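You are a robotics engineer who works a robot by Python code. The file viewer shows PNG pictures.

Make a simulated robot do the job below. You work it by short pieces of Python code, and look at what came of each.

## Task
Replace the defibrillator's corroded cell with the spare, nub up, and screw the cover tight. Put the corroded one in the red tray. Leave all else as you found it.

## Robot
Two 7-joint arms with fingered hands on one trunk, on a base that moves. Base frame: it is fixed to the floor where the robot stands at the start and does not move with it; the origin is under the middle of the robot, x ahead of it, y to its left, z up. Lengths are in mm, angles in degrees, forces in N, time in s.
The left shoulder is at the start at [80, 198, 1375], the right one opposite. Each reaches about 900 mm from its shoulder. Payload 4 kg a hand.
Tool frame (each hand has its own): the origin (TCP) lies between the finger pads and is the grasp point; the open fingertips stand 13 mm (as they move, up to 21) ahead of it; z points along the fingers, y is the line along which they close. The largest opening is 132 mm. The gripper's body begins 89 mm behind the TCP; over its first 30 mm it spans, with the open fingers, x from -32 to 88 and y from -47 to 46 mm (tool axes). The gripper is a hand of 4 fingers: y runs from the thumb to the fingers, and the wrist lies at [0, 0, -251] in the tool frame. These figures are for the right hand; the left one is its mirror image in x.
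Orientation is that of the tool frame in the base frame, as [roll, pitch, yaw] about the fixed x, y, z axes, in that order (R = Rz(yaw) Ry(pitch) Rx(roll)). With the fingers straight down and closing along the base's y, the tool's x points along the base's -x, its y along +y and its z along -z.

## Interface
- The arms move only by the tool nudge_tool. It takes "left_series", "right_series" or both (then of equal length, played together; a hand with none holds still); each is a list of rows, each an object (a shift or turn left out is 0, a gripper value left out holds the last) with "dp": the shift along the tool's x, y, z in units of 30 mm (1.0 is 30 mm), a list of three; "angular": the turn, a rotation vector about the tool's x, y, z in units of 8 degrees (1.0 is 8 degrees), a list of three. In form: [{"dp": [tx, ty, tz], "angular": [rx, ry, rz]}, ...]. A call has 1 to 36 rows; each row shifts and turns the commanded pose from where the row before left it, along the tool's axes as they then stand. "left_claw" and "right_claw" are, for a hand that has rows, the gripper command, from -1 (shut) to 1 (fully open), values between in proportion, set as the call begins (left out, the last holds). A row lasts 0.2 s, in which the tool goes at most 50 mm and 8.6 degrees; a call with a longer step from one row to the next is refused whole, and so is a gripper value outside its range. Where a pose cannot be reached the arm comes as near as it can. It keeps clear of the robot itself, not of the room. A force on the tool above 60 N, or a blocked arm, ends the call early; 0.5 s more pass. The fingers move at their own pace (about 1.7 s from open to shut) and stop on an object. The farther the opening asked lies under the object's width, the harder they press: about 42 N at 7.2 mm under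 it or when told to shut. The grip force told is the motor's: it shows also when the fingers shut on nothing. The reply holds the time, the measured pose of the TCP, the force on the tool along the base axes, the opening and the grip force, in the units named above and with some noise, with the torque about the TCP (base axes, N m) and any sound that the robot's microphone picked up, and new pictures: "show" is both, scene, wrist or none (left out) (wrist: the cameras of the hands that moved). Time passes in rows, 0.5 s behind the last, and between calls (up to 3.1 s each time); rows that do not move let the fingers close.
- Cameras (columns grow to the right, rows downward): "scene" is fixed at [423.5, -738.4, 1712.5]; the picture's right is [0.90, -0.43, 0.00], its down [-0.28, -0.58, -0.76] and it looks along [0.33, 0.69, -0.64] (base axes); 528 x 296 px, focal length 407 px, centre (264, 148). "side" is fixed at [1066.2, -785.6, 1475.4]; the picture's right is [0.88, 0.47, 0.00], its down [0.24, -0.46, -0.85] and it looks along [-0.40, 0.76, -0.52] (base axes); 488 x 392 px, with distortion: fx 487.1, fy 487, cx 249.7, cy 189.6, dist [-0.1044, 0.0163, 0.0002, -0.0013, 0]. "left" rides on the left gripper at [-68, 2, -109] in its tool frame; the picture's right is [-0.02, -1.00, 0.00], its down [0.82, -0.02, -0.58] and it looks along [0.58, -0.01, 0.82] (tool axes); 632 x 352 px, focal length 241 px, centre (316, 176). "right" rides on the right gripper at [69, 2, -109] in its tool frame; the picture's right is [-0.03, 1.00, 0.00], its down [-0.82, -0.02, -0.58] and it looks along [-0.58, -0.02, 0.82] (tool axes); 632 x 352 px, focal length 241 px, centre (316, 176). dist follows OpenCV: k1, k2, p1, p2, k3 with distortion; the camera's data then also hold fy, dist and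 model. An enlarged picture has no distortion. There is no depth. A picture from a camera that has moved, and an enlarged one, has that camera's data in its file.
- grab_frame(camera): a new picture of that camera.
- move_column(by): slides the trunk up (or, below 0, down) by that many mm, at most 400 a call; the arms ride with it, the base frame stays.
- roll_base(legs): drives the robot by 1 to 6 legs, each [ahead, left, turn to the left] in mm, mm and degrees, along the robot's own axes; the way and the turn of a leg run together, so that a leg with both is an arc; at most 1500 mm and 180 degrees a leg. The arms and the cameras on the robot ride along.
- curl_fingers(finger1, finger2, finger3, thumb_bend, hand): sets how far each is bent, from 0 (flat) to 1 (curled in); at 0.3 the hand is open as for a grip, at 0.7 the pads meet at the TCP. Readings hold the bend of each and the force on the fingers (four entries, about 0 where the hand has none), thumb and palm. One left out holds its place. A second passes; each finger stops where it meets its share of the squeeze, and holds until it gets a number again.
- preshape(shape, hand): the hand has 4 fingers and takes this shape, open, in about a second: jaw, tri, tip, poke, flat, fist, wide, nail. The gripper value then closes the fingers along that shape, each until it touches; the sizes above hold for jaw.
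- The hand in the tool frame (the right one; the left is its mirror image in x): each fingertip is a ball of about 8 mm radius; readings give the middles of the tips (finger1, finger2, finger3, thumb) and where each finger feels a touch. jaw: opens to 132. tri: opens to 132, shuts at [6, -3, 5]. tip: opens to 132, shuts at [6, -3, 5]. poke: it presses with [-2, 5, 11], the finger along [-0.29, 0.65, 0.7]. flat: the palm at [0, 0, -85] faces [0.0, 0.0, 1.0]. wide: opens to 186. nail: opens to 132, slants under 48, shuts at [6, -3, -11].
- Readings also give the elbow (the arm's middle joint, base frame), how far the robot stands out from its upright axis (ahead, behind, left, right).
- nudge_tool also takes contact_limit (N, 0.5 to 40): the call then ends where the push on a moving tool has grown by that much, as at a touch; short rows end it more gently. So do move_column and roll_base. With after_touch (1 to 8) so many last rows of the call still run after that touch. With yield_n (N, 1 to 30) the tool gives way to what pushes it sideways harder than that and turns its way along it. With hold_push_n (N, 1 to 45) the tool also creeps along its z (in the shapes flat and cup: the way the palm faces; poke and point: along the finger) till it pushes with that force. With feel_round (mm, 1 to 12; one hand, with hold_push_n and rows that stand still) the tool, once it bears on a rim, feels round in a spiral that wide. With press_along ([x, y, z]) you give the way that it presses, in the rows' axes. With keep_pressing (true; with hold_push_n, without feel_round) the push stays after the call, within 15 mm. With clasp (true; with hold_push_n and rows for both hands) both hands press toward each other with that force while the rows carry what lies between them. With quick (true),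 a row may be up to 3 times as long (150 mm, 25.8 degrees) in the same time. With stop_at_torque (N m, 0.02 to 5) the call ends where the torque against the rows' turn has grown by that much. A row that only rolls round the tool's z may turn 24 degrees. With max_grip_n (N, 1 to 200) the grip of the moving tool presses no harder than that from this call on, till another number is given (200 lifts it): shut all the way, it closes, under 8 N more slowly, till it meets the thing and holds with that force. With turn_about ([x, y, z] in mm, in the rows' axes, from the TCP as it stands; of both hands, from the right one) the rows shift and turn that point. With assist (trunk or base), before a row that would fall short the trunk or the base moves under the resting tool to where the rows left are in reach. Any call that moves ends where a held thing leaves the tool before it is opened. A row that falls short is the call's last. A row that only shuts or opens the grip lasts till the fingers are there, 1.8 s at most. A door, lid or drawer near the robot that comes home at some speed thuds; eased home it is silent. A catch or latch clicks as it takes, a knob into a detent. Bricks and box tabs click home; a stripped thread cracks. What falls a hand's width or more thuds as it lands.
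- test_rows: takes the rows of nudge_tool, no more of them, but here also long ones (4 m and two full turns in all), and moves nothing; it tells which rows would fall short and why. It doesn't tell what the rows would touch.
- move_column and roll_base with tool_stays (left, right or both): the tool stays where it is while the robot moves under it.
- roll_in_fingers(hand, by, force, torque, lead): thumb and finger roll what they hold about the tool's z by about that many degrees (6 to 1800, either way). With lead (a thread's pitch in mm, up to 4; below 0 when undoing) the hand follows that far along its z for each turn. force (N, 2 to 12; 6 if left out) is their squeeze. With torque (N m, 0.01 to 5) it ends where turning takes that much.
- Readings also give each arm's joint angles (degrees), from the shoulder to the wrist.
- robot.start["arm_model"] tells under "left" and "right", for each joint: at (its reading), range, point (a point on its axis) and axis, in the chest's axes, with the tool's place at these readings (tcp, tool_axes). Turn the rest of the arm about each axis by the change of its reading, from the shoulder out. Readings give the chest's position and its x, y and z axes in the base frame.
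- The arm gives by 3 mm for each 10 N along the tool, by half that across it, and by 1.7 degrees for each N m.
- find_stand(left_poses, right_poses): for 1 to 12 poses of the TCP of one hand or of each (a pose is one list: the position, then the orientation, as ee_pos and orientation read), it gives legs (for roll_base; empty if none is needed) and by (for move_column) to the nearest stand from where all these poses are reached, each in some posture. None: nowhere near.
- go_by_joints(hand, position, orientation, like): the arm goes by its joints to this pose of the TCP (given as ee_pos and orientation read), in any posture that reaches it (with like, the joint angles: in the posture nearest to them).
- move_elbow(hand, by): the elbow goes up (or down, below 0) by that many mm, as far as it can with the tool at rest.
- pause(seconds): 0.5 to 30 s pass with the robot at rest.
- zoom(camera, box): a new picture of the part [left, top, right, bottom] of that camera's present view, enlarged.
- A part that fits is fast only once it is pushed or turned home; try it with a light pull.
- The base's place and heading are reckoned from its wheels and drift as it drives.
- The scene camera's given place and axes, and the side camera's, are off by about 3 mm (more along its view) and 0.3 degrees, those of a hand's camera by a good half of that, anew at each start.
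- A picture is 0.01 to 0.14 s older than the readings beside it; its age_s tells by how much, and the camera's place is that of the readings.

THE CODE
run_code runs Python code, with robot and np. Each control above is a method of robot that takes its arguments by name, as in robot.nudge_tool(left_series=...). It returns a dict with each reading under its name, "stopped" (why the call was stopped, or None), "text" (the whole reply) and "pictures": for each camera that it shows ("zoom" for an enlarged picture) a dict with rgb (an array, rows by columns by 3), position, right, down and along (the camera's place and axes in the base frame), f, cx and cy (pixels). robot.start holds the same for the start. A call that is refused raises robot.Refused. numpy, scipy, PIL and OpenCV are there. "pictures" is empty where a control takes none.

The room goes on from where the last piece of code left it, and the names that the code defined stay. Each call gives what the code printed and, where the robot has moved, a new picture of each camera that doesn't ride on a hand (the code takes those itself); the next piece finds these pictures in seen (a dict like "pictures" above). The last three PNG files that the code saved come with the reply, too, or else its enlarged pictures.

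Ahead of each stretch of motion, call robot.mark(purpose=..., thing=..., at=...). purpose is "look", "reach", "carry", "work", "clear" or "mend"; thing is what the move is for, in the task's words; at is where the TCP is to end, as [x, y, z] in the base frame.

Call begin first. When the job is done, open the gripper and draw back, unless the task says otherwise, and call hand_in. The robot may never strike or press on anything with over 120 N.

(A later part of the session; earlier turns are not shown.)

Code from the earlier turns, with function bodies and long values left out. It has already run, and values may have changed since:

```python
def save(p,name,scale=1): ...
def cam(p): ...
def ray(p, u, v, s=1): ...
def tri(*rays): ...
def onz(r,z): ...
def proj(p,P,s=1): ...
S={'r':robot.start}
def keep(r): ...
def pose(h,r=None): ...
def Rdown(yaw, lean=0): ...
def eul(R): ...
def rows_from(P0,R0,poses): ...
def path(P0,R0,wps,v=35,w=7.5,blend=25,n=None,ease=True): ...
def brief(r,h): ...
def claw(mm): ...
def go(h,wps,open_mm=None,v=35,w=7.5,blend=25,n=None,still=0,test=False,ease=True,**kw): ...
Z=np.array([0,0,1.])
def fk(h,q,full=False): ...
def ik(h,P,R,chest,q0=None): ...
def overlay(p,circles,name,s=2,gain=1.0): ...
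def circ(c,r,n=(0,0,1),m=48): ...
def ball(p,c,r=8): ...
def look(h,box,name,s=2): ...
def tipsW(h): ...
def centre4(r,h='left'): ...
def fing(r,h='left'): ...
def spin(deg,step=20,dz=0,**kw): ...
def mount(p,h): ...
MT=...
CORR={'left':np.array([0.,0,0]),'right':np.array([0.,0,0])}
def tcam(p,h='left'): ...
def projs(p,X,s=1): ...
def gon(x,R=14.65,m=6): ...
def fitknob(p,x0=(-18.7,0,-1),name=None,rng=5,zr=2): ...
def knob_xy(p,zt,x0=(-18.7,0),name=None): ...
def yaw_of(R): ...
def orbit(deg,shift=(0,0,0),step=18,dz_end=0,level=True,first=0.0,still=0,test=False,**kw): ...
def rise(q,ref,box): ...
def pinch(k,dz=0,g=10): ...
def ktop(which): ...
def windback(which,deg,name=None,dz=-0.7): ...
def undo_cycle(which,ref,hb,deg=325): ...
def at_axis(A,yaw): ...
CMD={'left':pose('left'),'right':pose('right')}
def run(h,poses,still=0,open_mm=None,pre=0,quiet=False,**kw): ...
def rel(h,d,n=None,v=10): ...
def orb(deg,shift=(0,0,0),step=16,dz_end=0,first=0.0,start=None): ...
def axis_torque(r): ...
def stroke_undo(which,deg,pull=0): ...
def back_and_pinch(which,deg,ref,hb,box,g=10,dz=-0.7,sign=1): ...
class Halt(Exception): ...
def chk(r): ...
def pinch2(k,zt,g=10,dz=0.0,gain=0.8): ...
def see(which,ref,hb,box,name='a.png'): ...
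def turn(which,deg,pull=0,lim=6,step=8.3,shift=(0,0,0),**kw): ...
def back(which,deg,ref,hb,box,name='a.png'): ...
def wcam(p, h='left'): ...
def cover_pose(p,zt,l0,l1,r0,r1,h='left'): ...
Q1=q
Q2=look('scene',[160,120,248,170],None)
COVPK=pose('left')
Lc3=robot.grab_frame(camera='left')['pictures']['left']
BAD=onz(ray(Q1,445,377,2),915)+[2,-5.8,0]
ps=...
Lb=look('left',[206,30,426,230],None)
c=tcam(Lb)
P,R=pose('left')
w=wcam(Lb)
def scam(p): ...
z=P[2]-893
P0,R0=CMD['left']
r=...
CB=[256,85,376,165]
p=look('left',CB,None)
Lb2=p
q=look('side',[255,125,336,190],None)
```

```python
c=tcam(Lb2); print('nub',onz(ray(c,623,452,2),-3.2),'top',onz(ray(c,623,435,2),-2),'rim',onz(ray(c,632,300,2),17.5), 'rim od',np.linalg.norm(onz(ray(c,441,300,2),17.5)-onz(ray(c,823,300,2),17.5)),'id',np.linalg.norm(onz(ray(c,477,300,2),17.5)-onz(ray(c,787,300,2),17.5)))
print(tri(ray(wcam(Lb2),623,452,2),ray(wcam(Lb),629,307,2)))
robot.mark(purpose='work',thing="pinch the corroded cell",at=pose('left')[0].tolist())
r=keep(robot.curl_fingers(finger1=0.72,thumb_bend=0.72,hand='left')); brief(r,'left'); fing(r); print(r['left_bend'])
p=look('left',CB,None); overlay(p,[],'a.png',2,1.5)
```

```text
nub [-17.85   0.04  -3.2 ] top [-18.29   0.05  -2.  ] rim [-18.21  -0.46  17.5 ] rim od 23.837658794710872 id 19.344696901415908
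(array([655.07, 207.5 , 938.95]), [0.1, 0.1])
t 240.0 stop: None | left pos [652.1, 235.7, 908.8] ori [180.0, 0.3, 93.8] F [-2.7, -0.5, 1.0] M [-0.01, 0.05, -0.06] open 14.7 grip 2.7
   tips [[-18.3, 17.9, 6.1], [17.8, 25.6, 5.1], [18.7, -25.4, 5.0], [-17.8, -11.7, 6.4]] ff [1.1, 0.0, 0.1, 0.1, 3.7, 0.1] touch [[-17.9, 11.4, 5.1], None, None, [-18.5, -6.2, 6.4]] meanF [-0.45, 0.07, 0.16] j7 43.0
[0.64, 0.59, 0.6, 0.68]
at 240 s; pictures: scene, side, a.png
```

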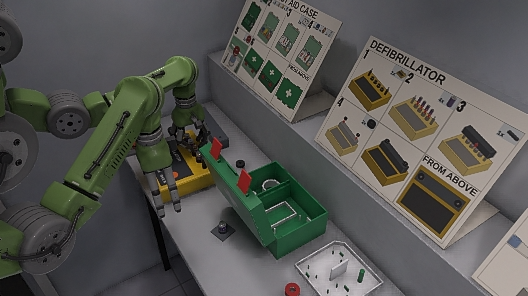

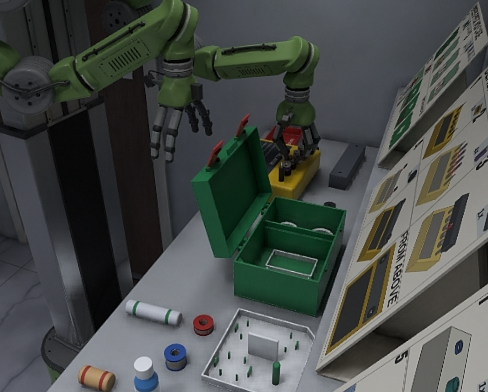

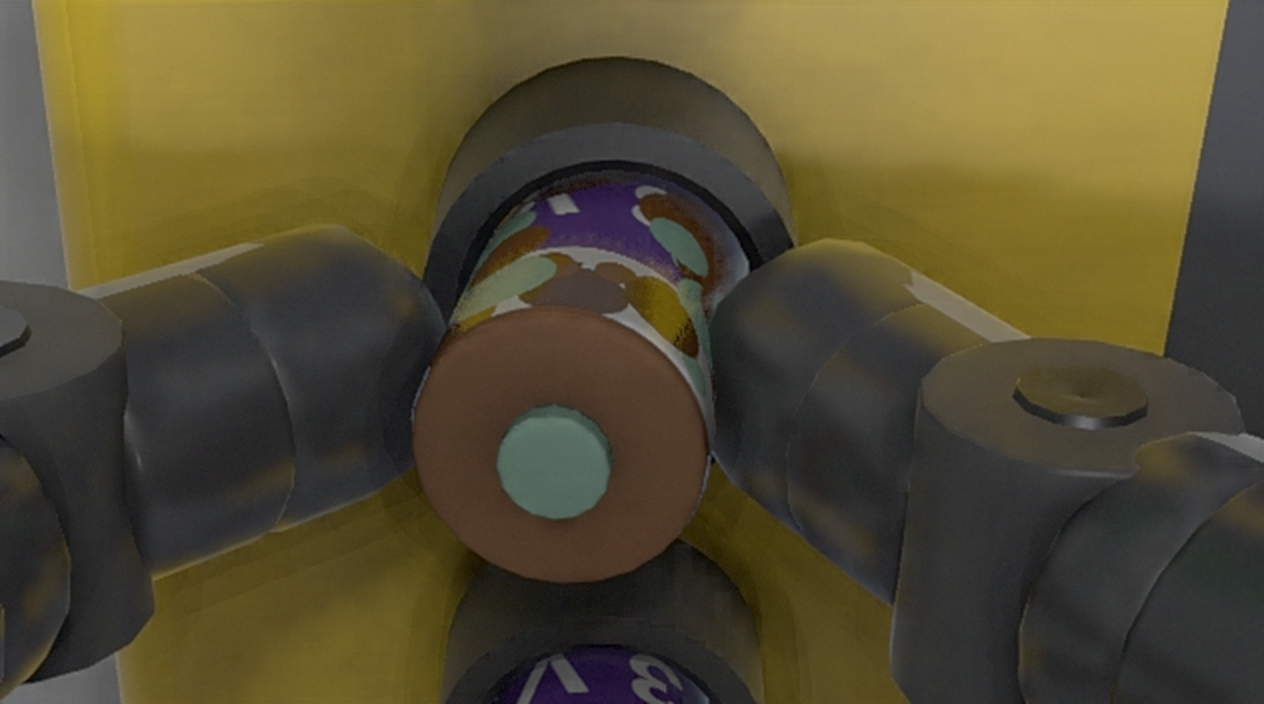

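```python
r=run('left',rel('left',[0,-2.6,0],n=2),still=1); fing(r); print(r['left_bend'])
p=look('left',CB,None); overlay(p,[],'a.png',2,1.5)
```

```text
t 240.7 left pos [651.4 237.3 910.4] ori [180.0, 0.3, 93.9] meas-cmd [ 0.48 -0.21  0.4 ] [-0.3  -0.02 -0.1 ] F [-0.8, -0.7, 0.0] None M [0.01, 0.01, -0.04] open 14.5 grip 3.2 chest z 1368.0
   tips [[-18.3, 17.9, 6.1], [17.8, 25.6, 5.1], [18.7, -25.4, 5.0], [-17.8, -11.2, 5.7]] ff [2.5, 0.0, 0.0, 0.0, 3.6, 0.1] touch [[-18.1, 11.9, 5.0], None, None, [-17.9, -5.1, 6.1]] meanF None j7 43.1
[0.63, 0.59, 0.6, 0.69]
at 241 s; pictures: scene, side, a.png
```

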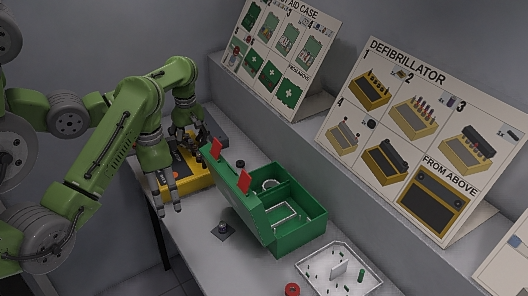

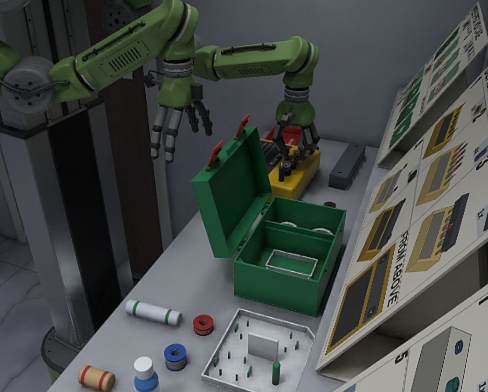

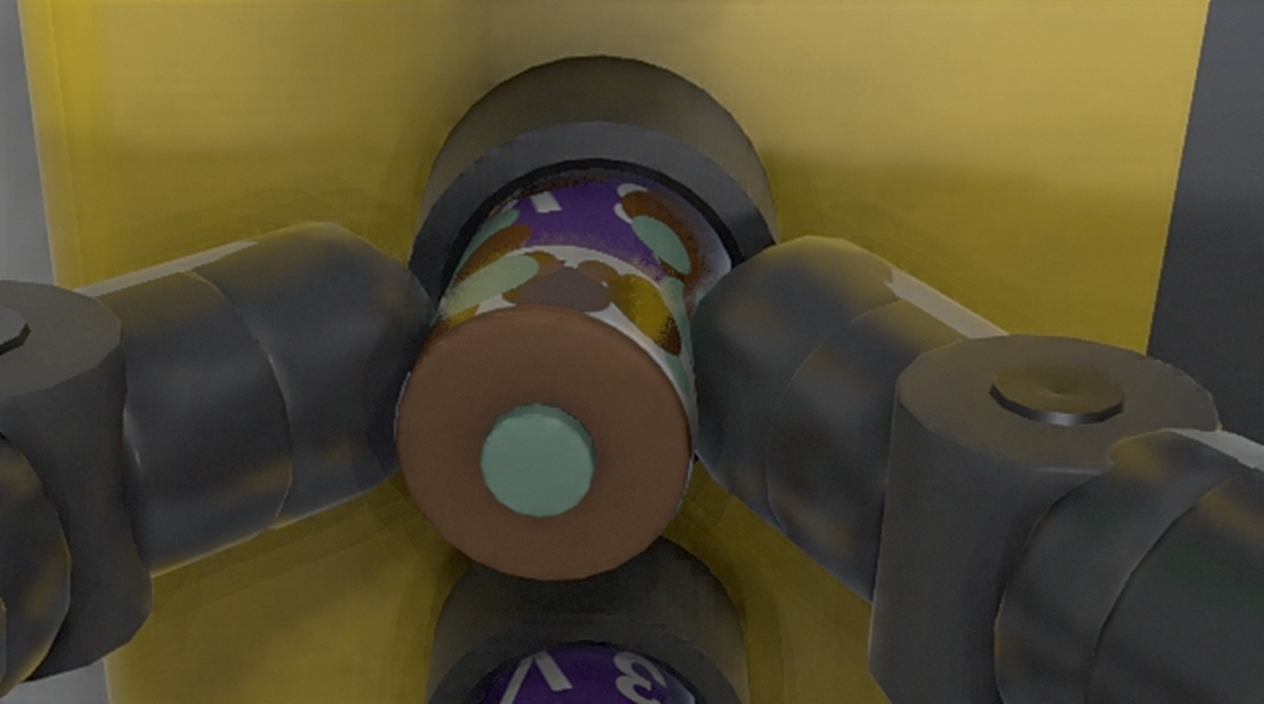

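```python
robot.mark(purpose='carry',thing="the corroded cell, out of its socket",at=[650.,237.,935.])
P0,R0=CMD['left']
r=run('left',path(P0,R0,[(P0+R0.apply([0,-1.5,-5]),R0),(P0+R0.apply([0,-1.5,-22]),R0)],v=5,blend=2),contact_limit=2.5); fing(r)
p=look('left',[246,55,386,165],None); overlay(p,[],'a.png',2,1.5)
q=look('side',[255,125,336,190],None); overlay(q,[],'b.png',2,1.4)
```

```text
t 242.3 left pos [649.2 236.7 931.2] ori [179.9, 0.3, 93.9] meas-cmd [-0.22 -0.7  -0.8 ] [-0.29 -0.12 -0.1 ] F [0.0, 0.3, 0.0] None M [-0.01, -0.02, 0.04] open 14.5 grip 2.9 chest z 1368.9
   tips [[-17.7, 18.9, 6.7], [17.8, 25.6, 5.1], [18.7, -25.4, 5.0], [-18.6, -10.0, 5.7]] ff [2.9, 0.0, 0.0, 0.0, 2.8, 0.1] touch [[-18.0, 13.3, 5.1], None, None, [-17.6, -4.4, 5.9]] meanF None j7 45.4
at 242 s; pictures: scene, side, a.png, b.png
```

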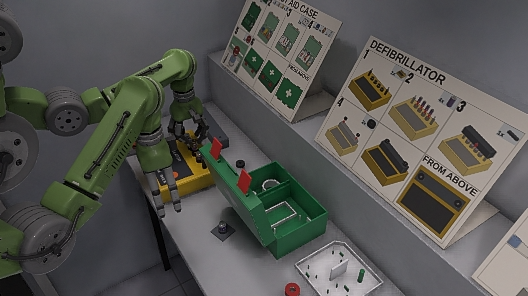

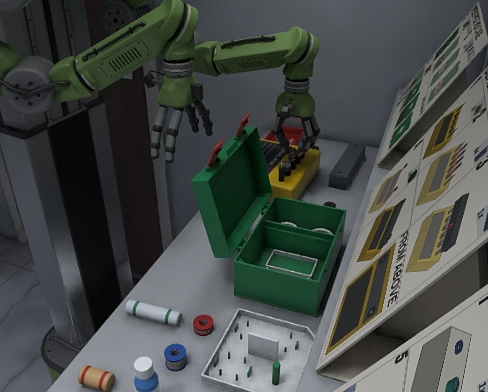

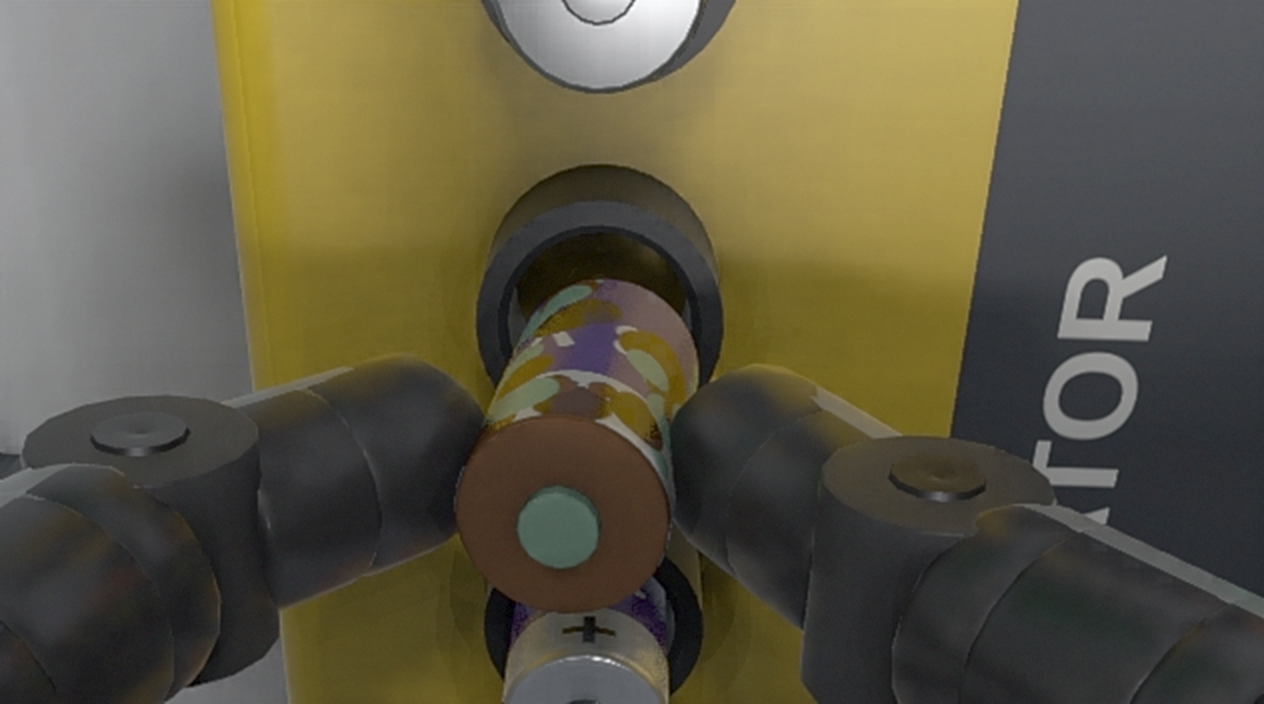

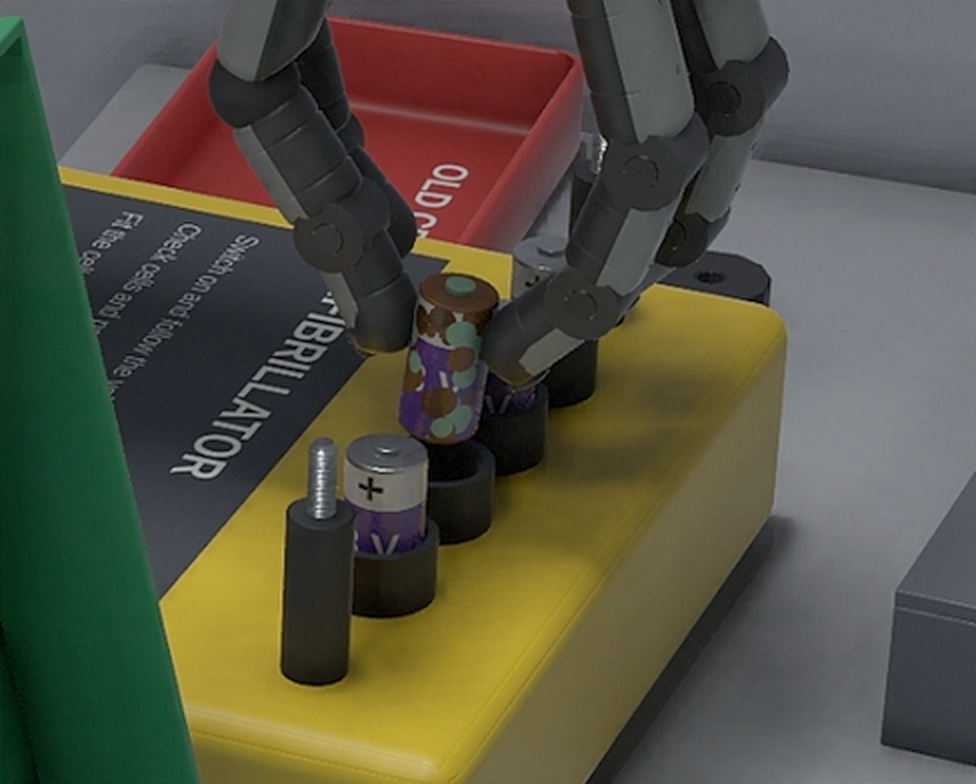

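```python
SOCK_L=look('left',[246,55,386,165],None)
AXC=np.array([-18.2,4.4,0]); RLc=Rdown(97)
tg=np.array([526,432,0])-RLc.apply(AXC)
robot.mark(purpose='carry',thing="the corroded cell, to the red tray",at=[tg[0],tg[1],853.])
P0,R0=CMD['left']
ps=path(P0,R0,[(P0+Z*36,R0),([560,400,965],RLc),([tg[0],tg[1],930],RLc),([tg[0],tg[1],862],RLc)],v=22,blend=16)
print(robot.test_rows(left_series=rows_from(P0,R0,ps))['text'])
r=chk(run('left',ps)); fing(r)
r=run('left',rel('left',[0,0,14],n=9),contact_limit=1.3); fing(r)
p=look('left',[186,35,446,215],None); overlay(p,[],'a.png',2,1.5)
q=look('side',[245,100,326,165],None); overlay(q,[],'b.png',2,1.4)
```

```text
every row is in reach
left fingertips at the last pose, as now bent (base frame): [[540.0, 433.0, 855.0], [543.0, 470.0, 856.0], [492.0, 463.0, 856.0], [512.0, 430.0, 855.0]]
t 246.6 left pos [517.2 447.8 859.5] ori [180.0, 0.4, 96.9] meas-cmd [-2.21 -1.73 -2.5 ] [-0.4  -0.05 -0.1 ] F [0.7, -0.6, 0.3] None M [0.0, 0.01, 0.0] open 14.4 grip 3.5 chest z 1366.4
   tips [[-17.7, 18.9, 6.7], [17.8, 25.6, 5.1], [18.7, -25.4, 5.0], [-18.6, -10.0, 5.7]] ff [2.7, 0.1, 0.0, 0.0, 2.8, 0.0] touch [[-17.8, 13.6, 4.3], None, None, [-18.6, -4.2, 5.8]] meanF None j7 4.6
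t 248.4 left pos [519.8 449.4 853.8] ori [180.0, 0.4, 96.9] meas-cmd [0. 0. 0.] [0. 0. 0.] F [0.3, -0.5, -0.2] None M [0.0, 0.01, 0.0] open 13.8 grip 3.3 chest z 1366.4
   > stopped in row 6 (left hand): the force on the tool changed by as much as was asked; the commanded pose now lies on the row's line, as far along as the tool got
   tips [[-17.7, 18.9, 6.7], [17.8, 25.6, 5.1], [18.7, -25.4, 5.0], [-18.6, -10.0, 5.7]] ff [2.7, 0.0, 0.1, 0.0, 2.6, 0.0] touch [[-17.2, 12.3, 5.9], None, None, [-18.2, -4.3, 6.0]] meanF None j7 3.7
at 248 s; pictures: scene, side, a.png, b.png
```

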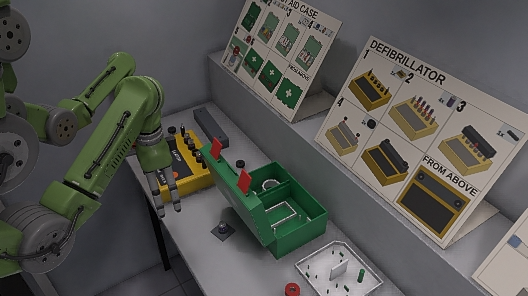

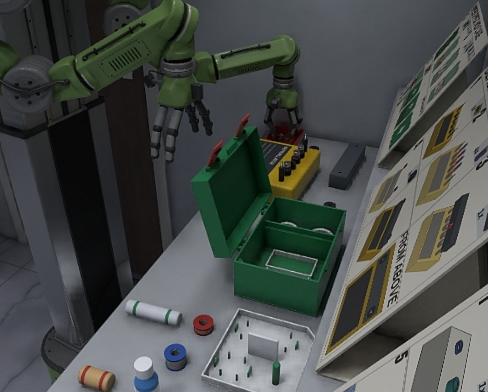

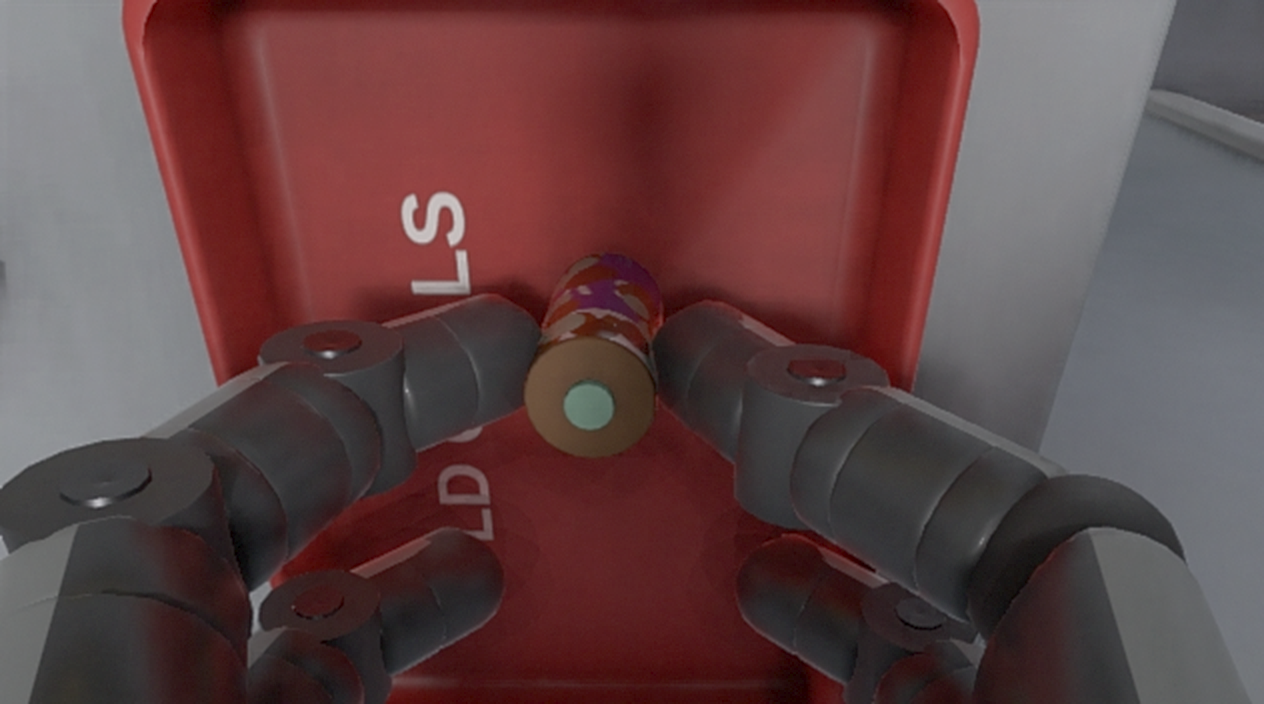

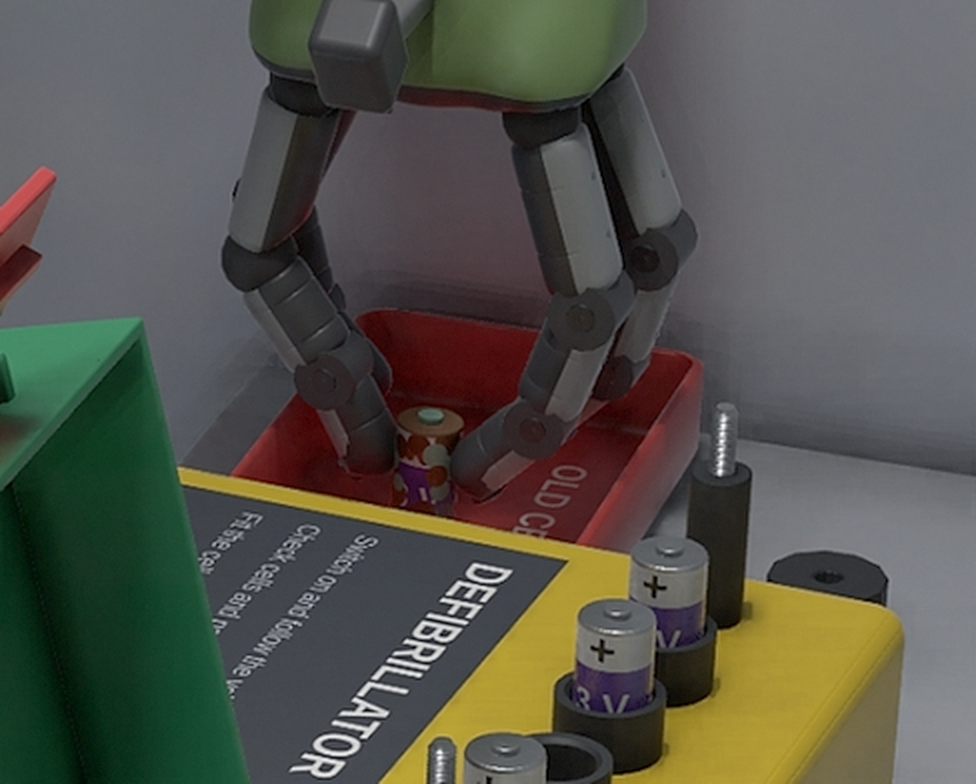

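```python
robot.mark(purpose='clear',thing="the corroded cell in the red tray",at=[520.,449.,920.])
r=run('left',[],still=2,open_mm=40)
p=look('left',[186,35,446,215],None); overlay(p,[],'a.png',2,1.5)
Rz=look('right',[250,130,356,195],None); overlay(Rz,[],'b.png',2,1.5)
MT['right']=dict(zip(('position','right','down','along'),[mount(Rz,'right')[0]]+mount(Rz,'right')[1])); print(MT['right'])
Rf=look('right',[130,90,502,230],None); overlay(Rf,[(ball(Rf,t),(0,255,0)) for t in tipsW('right')],'c.png',2,1.8)
print(pose('right')[0],S['r']['right_joint angles'])
```

```text
t 249.9 left pos [519.4 447.7 854.1] ori [180.0, 0.4, 96.9] meas-cmd [-0.4 -1.7  0.3] [0. 0. 0.] F [0.7, 0.5, 1.5] [-0.03, -0.11, 0.52] M [0.03, 0.06, 0.01] open 45.3 grip 0.1 chest z 1366.4
{'position': array([  68.2 ,    2.19, -109.69]), 'right': array([-0.03,  1.  ,  0.  ]), 'down': array([-0.82, -0.02, -0.58]), 'along': array([-0.58, -0.02,  0.82])}
[ 502.6  -27.  1024.7] [-36.1, -53.5, 96.2, 74.6, 108.2, 161.3, 54.3]
at 250 s; pictures: scene, side, a.png, b.png, c.png
```

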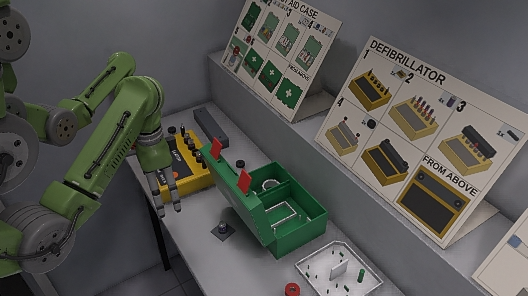

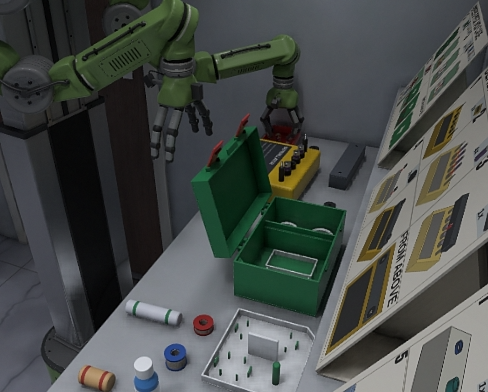

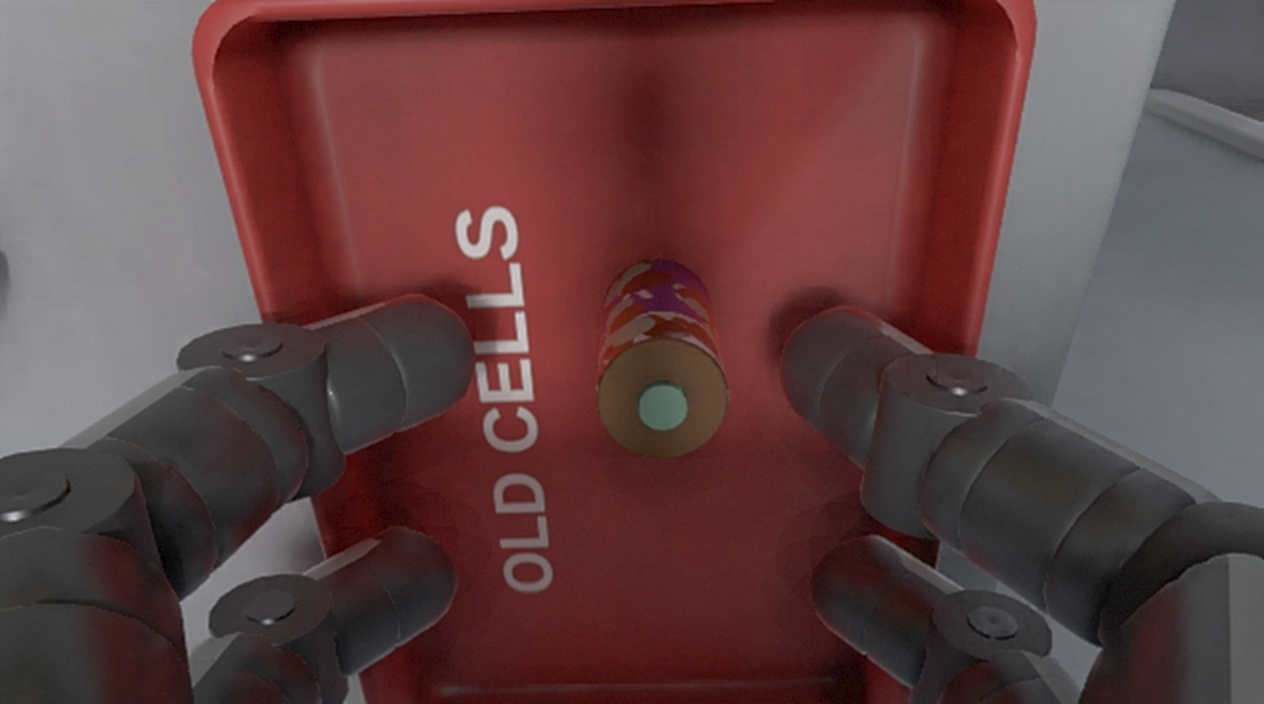

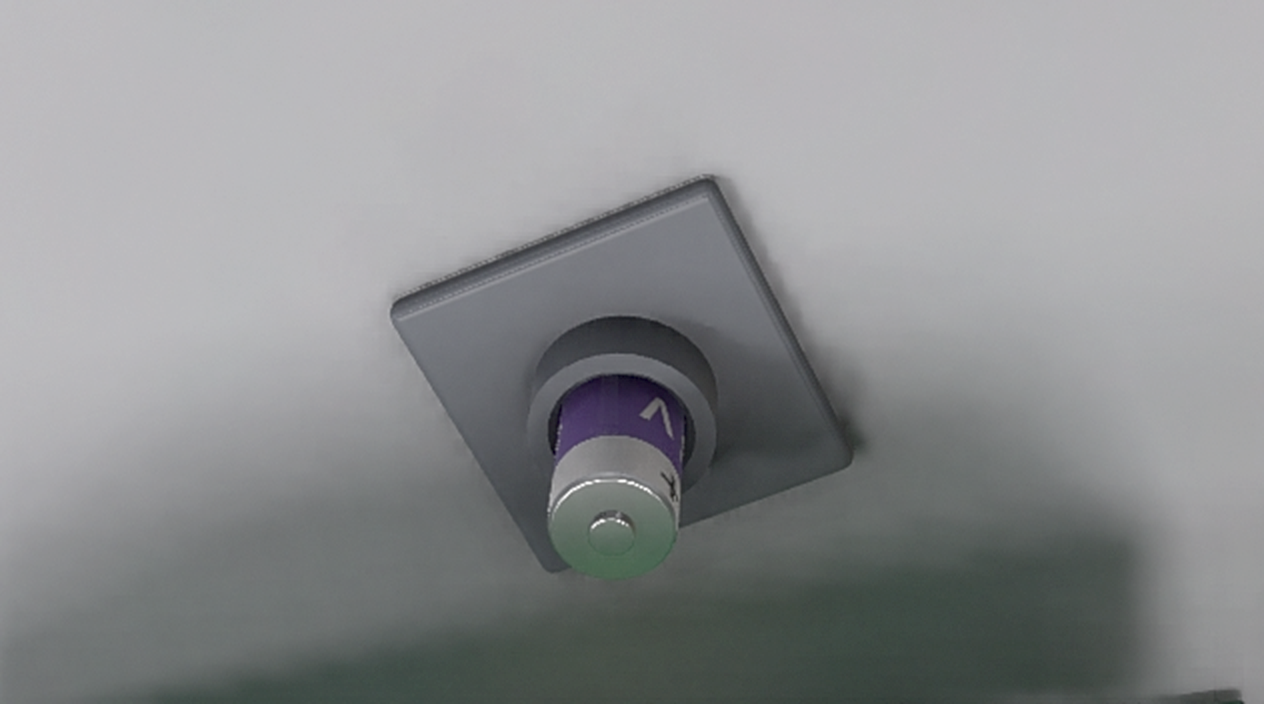

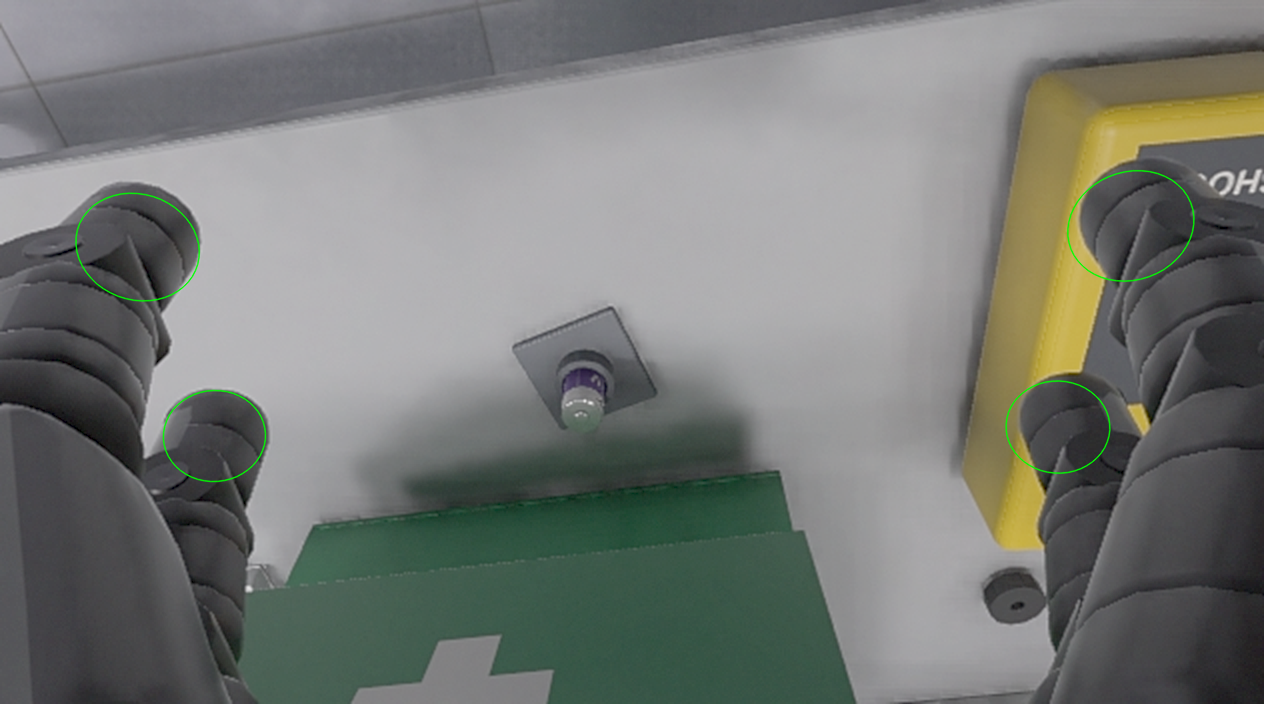

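```python
MT['right']['position']=np.array([68.6,2.0,-109.3]); CORR['right']=np.array([-0.9,-1.1,-0.6])
SP=onz(ray(wcam(Rz,'right'),611,535,2),856.5); print('spare',SP)
print('near nut by right cam',onz(ray(wcam(Rf,'right'),1018,605,2),835.5))
PR=np.array([18.1,0,5.3])
def rp(X,yaw,lean=35,back=0):
    R=Rdown(yaw,lean); return (np.array(X,float)-R.apply(PR+[0,0,back]),R)
G=np.r_[SP[:2],848.5]
r=keep(robot.preshape(shape='tip',hand='right'))
CMD['right']=pose('right')
Pr,Rr_=CMD['right']; Pl,Rl=CMD['left']
psR=path(Pr,Rr_,[rp(G+[0,0,14],187.3,back=42)],n=16)
COVH=(COVPK[0]+Z*55,COVPK[1])
psL=path(Pl,Rl,[(Pl+Z*45,Rl),(Pl+[25,-8,95],Rl),(COVH[0]+[-30,10,45],COVH[1]),COVH],blend=18,v=26,n=16)
print(np.array([p[0] for p in psL]))
rowsR=rows_from(Pr,Rr_,psR); rowsL=rows_from(Pl,Rl,psL)
print(robot.test_rows(left_series=rowsL,right_series=rowsR)['text'])
SOCK=np.array([653.8,217.8,893.])
ps2=path(*psR[-1],[rp(G,187.3),rp(G+[0,0,20],187.3),rp([590,20,930],200),rp([590,140,965],235),rp(SOCK+[0,0,60],245),rp(SOCK+[0,0,13],245)],n=18)
print(robot.test_rows(right_series=rowsR+rows_from(*psR[-1],ps2))['text'])
ch=np.array(S['r']['chest position']); q=np.array(S['r']['right_joint angles'])
for P_,R_ in psR[3::4]+ps2[::2]+[ps2[-1]]:
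    q,e=ik('right',P_,R_,ch,q); pts=fk('right',q,True)[2]; print(P_.round(),q.round(),round(e,1),(pts[3]+ch).round(),(pts[5]+ch).round())
```

```text
spare [637.6  -53.54 856.5 ]
near nut by right cam [783.37 171.27 835.5 ]
[[519.8  449.4  862.93]
 [519.8  449.4  881.19]
 [523.52 448.21 904.42]
 [533.46 445.03 926.13]
 [546.62 440.88 944.51]
 [567.2  434.58 948.81]
 [590.84 427.38 948.83]
 [613.86 420.37 948.84]
 [637.51 413.18 948.85]
 [660.53 406.17 948.86]
 [684.17 398.97 948.88]
 [707.81 391.77 948.89]
 [728.13 385.48 943.43]
 [742.46 380.78 925.86]
 [752.46 377.45 910.86]
 [757.1  375.9  903.9 ]]
every row is in reach
left fingertips at the last pose, as now bent (base frame): [[787.0, 361.0, 899.0], [789.0, 397.0, 899.0], [718.0, 389.0, 900.0], [731.0, 354.0, 899.0]]
right fingertips at the last pose, as now bent (base frame): [[604.0, 17.0, 897.0], [633.0, 20.0, 918.0], [652.0, -127.0, 918.0], [622.0, -130.0, 897.0]]
right hand would fall short: row 34 (row 34: joint 3, 5 at its end (1 is at the shoulder); short by 12.0 mm and 1.0 degrees; another posture of the arm reaches the last pose; with assist the robot looks for a place from which the rows are in reach)
right fingertips at the last pose, as now bent (base frame): [[587.0, 249.0, 907.0], [599.0, 275.0, 927.0], [733.0, 212.0, 927.0], [721.0, 186.0, 907.0]]
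[ 530.  -33. 1000.] [-35. -48.  81.  86. 116. 147.  62.] 0.0 [ 264. -199. 1133.] [ 496.  -36. 1249.]
[564. -41. 968.] [-34. -44.  67.  94. 127. 125.  73.] 0.0 [ 248. -209. 1105.] [ 489.  -48. 1208.]
[599. -49. 936.] [-32. -43.  56.  97. 136. 103.  83.] 0.0 [ 230. -220. 1088.] [ 484.  -62. 1160.]
[625. -55. 912.] [-30. -41.  48.  97. 142.  85.  88.] 0.0 [ 218. -225. 1078.] [ 482.  -73. 1118.]
[630. -54. 901.] [-29. -40.  47.  95. 143.  83.  89.] 0.0 [ 221. -223. 1075.] [ 487.  -73. 1107.]
[647. -50. 877.] [-28. -35.  44.  90. 145.  79.  90.] 0.0 [ 234. -215. 1069.] [ 504.  -69. 1083.]
[626. -16. 912.] [-34. -38.  49.  94. 143.  85.  86.] 0.0 [ 234. -219. 1076.] [ 486.  -49. 1118.]
[603.  27. 944.] [-41. -39.  53.  96. 141.  91.  82.] 0.0 [ 241. -219. 1081.] [ 468.  -24. 1150.]
[599.  74. 959.] [-42. -36.  55.  93. 148.  92.  70.] 0.0 [ 259. -204. 1083.] [ 480.   -6. 1165.]
[598. 121. 972.] [-42. -30.  56.  88. 154.  95.  57.] 0.0 [ 282. -182. 1086.] [ 499.   15. 1178.]
[611. 168. 977.] [-42. -20.  55.  79. 160.  96.  47.] 0.0 [ 317. -151. 1092.] [ 534.   47. 1183.]
[648. 215. 969.] [-42.  -2.  43.  71. 164.  95.  41.] 0.0 [ 362. -112. 1095.] [ 583.   86. 1175.]
[659. 228. 931.] [-42.  26. -12.  98. 164.  95.  40.] 3.6 [ 375.  -99. 1061.] [ 596.  100. 1140.]
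[659. 228. 921.] [-42.  26. -12.  97. 164.  93.  41.] 7.1 [ 373.  -99. 1060.] [ 594.  102. 1131.]
at 251 s; pictures: scene, side
```

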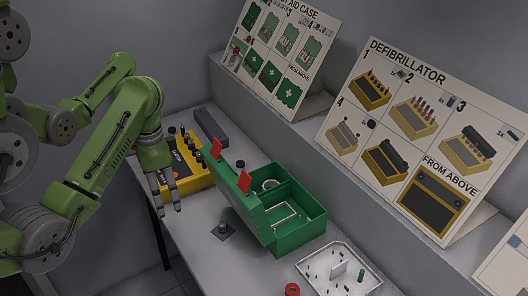

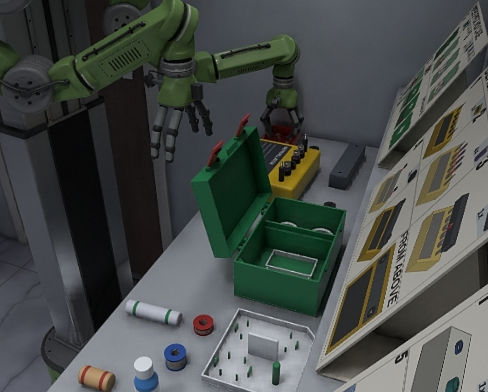

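```python
q0=np.array([-42,-2,43,71,155,95,41.])
for lean in (28,32,35):
    for yw in (225,230,235,240):
        P_,R_=rp(SOCK+[0,0,13],yw,lean); q,e=ik('right',P_,R_,ch,q0); pts=fk('right',q,True)[2]
        Pg,Rg=rp(G,187.3,lean)
        ps=path(Pr,Rr_,[rp(G,187.3,lean),rp([590,60,950],210,lean),rp(SOCK+[0,0,60],yw,lean),(P_,R_)],n=20)
        print(lean,yw,q.round(),round(e,1),(pts[5]+ch).round(),robot.test_rows(right_series=rows_from(Pr,Rr_,ps))['text'].split('\n')[0][:110])
```

```text
28 225 [-47.   7.  35.  62. 152.  91.  65.] 0.0 [ 580.  144. 1141.] every row is in reach
28 230 [-46.   7.  36.  62. 155.  91.  59.] 0.0 [ 587.  138. 1141.] every row is in reach
28 235 [-45.   7.  36.  61. 158.  91.  53.] 0.0 [ 594.  132. 1141.] every row is in reach
28 240 [-44.   7.  36.  61. 160.  92.  47.] 0.0 [ 602.  127. 1141.] every row is in reach
32 225 [-47.   4.  35.  66. 154.  86.  67.] 0.0 [ 568.  132. 1133.] every row is in reach
32 230 [-46.   4.  36.  65. 157.  86.  61.] 0.0 [ 576.  125. 1133.] every row is in reach
32 235 [-45.   4.  36.  65. 160.  87.  54.] 0.0 [ 585.  119. 1133.] every row is in reach
32 240 [-43.   4.  36.  64. 164.  87.  48.] 0.0 [ 593.  113. 1133.] every row is in reach
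35 225 [-48.   1.  35.  68. 155.  82.  69.] 0.0 [ 560.  124. 1127.] every row is in reach
35 230 [-46.   1.  35.  68. 159.  82.  62.] 0.0 [ 569.  116. 1127.] every row is in reach
35 235 [-45.   1.  36.  67. 163.  83.  55.] 0.0 [ 578.  109. 1127.] every row is in reach
35 240 [-43.  12.  14.  82. 164.  89.  47.] 0.0 [ 588.  103. 1127.] every row is in reach
at 251 s; pictures: scene, side
```

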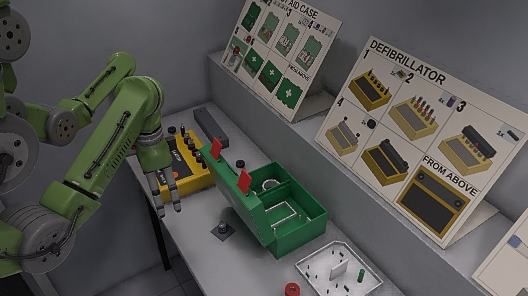

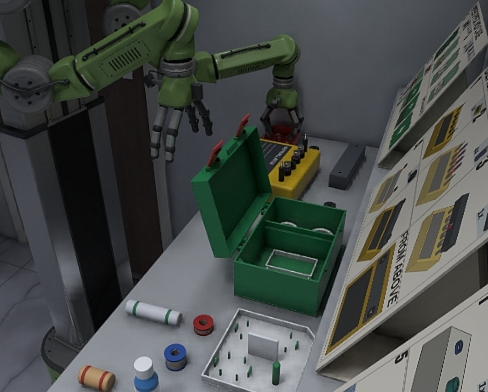

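```python
LEAN=30
def run2(psL,psR,**kw):
    assert len(psL)==len(psR)
    r=keep(robot.nudge_tool(left_series=rows_from(*CMD['left'],psL),right_series=rows_from(*CMD['right'],psR),**kw))
    for h,ps in (('left',psL),('right',psR)):
        CMD[h]=pose(h) if r['stopped'] else ps[-1]; brief(r,h); print('   meas-cmd',pose(h)[0]-CMD[h][0])
    return r
psR=path(Pr,Rr_,[rp(G+[0,0,8],187.3,LEAN,back=40)],n=16)
robot.mark(purpose='reach',thing="the spare cell (right hand); the left hand waits over the cover",at=psR[-1][0].tolist())
r=chk(run2(psL+[psL[-1]],psR+[psR[-1]],right_claw=claw(36)))
Rs=look('right',[236,55,396,185],None); overlay(Rs,[(ball(wcam(Rs,'right'),t),(0,255,0)) for t in []],'a.png',2,1.5)
overlay(tcam(Rs,'right'),[(ball(tcam(Rs,'right'),t),(0,255,0)) for t in r['right_fingertips']],'a.png',2,1.5)
q=look('scene',[170,185,258,250],None); overlay(q,[],'b.png',2,1.4)
q=look('side',[150,90,350,260],None); overlay(q,[],'c.png',2,1.4)
```

```text
t 254.9 stop: None | left pos [756.1, 374.7, 903.3] ori [-179.8, -0.4, 96.4] F [-0.1, -1.0, 0.1] M [-0.01, 0.02, 0.02] open 40.1 grip 0.0
   > left joints allow a turn about the tool's z of: [200.0, -150.0]
   > right joints allow a turn about the tool's z of: [90.0, -260.0]
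   meas-cmd [-1.  -1.2 -0.6]
t 254.9 stop: None | right pos [631.4, -53.4, 903.2] ori [-180.0, 29.9, -172.9] F [-0.5, 0.2, -1.1] M [-0.01, -0.01, -0.01] open 37.1 grip 0.2
   > left joints allow a turn about the tool's z of: [200.0, -150.0]
   > right joints allow a turn about the tool's z of: [90.0, -260.0]
   meas-cmd [ 0.72  1.02 -1.58]
at 255 s; pictures: scene, side, a.png, b.png, c.png
```

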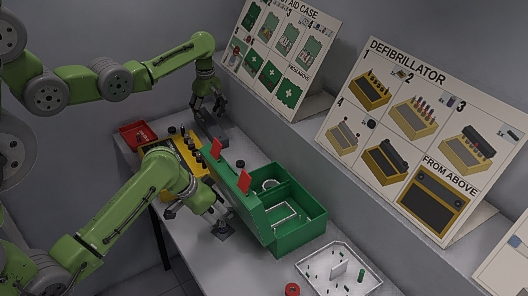

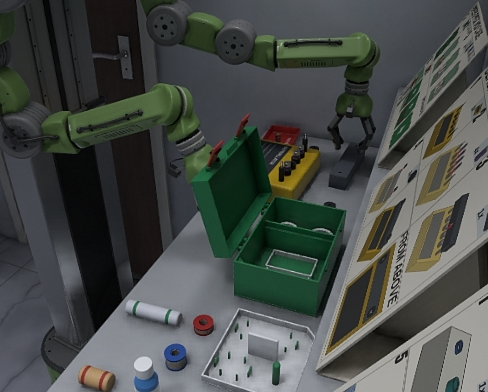

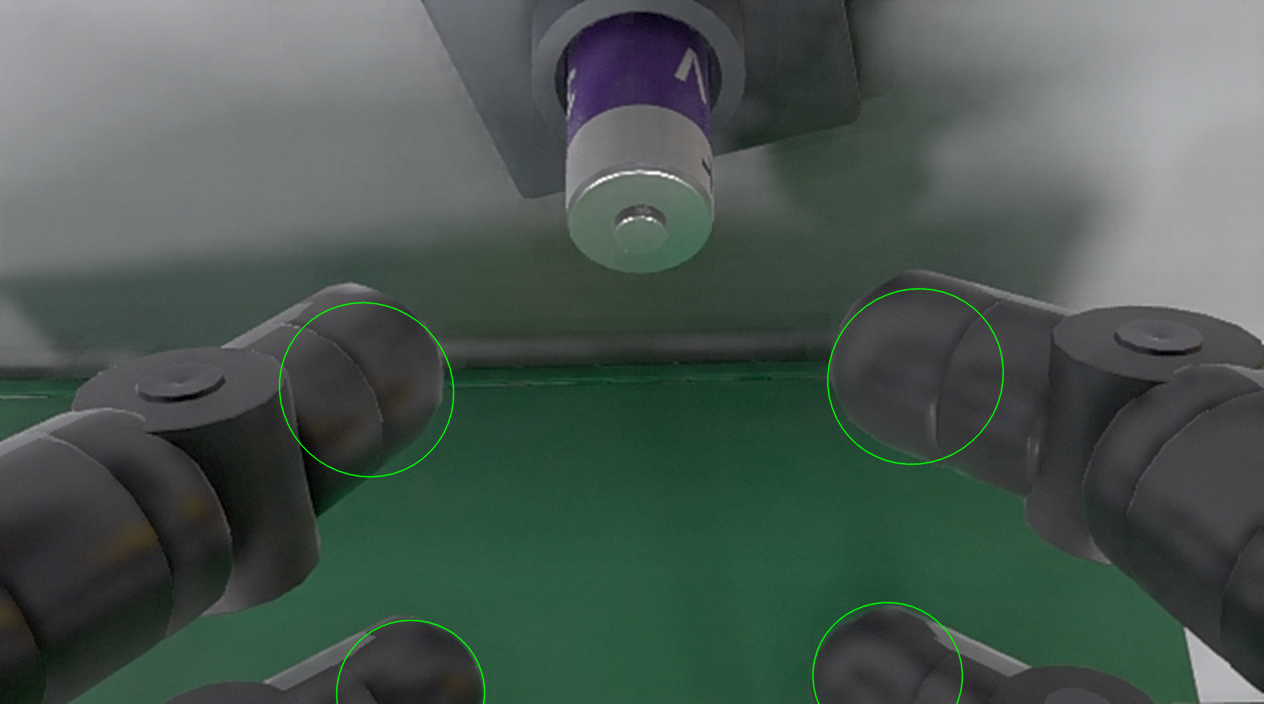

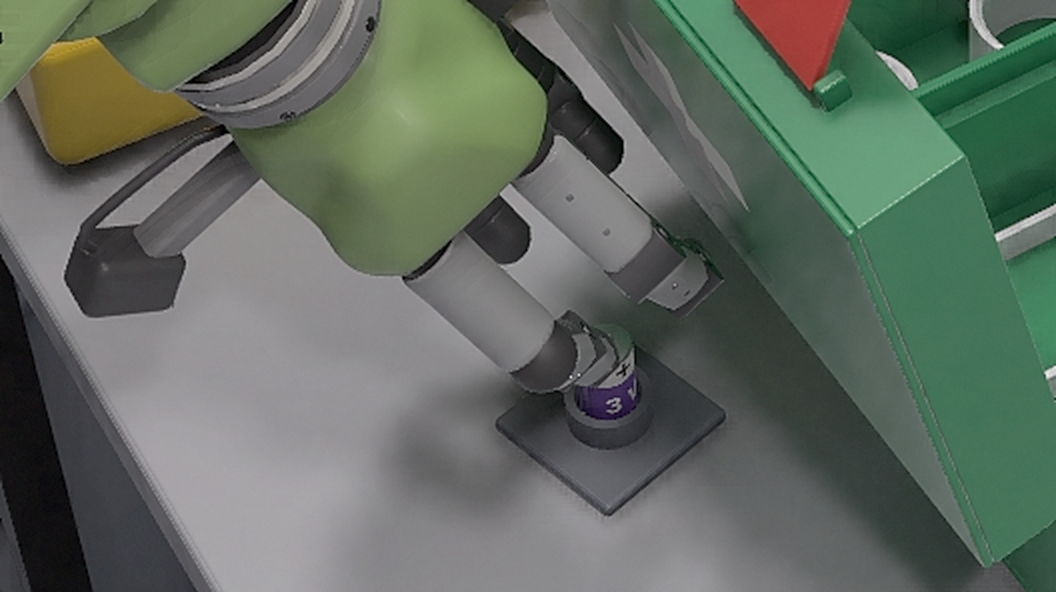

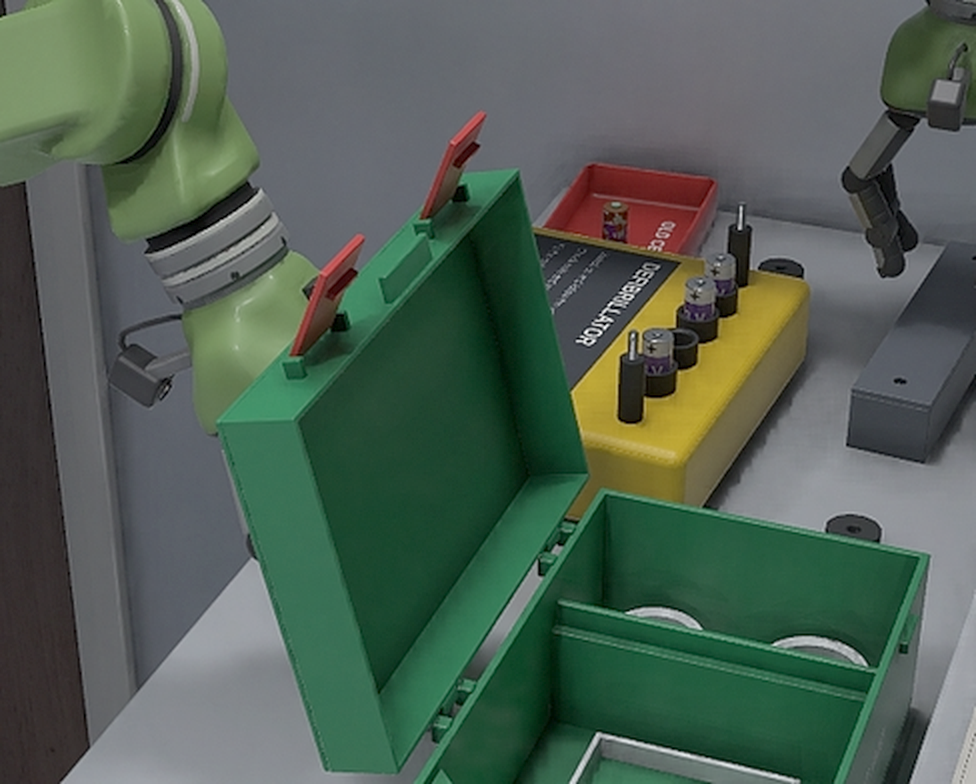

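```python
CORR['right']=np.array([-1.35,-0.75,-0.9])
w=wcam(Rs,'right'); P,R=pose('right')
print(tri(ray(w,641,233,2),ray(wcam(Rz,'right'),611,535,2)))
for z in (854,856,858):
    print(z,onz(ray(w,641,233,2),z),'dia',np.linalg.norm(onz(ray(w,567,221,2),z-1.2)-onz(ray(w,714,220,2),z-1.2)), 'dia far',np.linalg.norm(onz(ray(wcam(Rz,'right'),548,527,2),z-1.2)-onz(ray(wcam(Rz,'right'),679,527,2),z-1.2)))
print('plate corners',tri(ray(w,860,117,2),ray(wcam(Rz,'right'),853,461,2)),tri(ray(w,524,198,2),ray(wcam(Rz,'right'),551,572,2)))
print('cam-derived tcp',np.array(Rs['position'])-R.apply(MT['right']['position']),P)
```

```text
(array([640.82, -52.99, 852.03]), [0.8, 0.8])
854 [637.89 -52.66 854.  ] dia 17.671125964501872 dia far 17.48224386897315
856 [635.74 -52.92 856.  ] dia 17.359611942251597 dia far 17.358519107325602
858 [633.59 -53.18 858.  ] dia 17.048097920001346 dia far 17.23479434567808
plate corners (array([651.79, -19.9 , 818.57]), [1.4, 1.4]) (array([676.78, -67.  , 812.4 ]), [0.4, 0.4])
cam-derived tcp [629.83 -54.5  904.24] [631.4 -53.4 903.2]
at 255 s; pictures: none, as the robot has not moved
```

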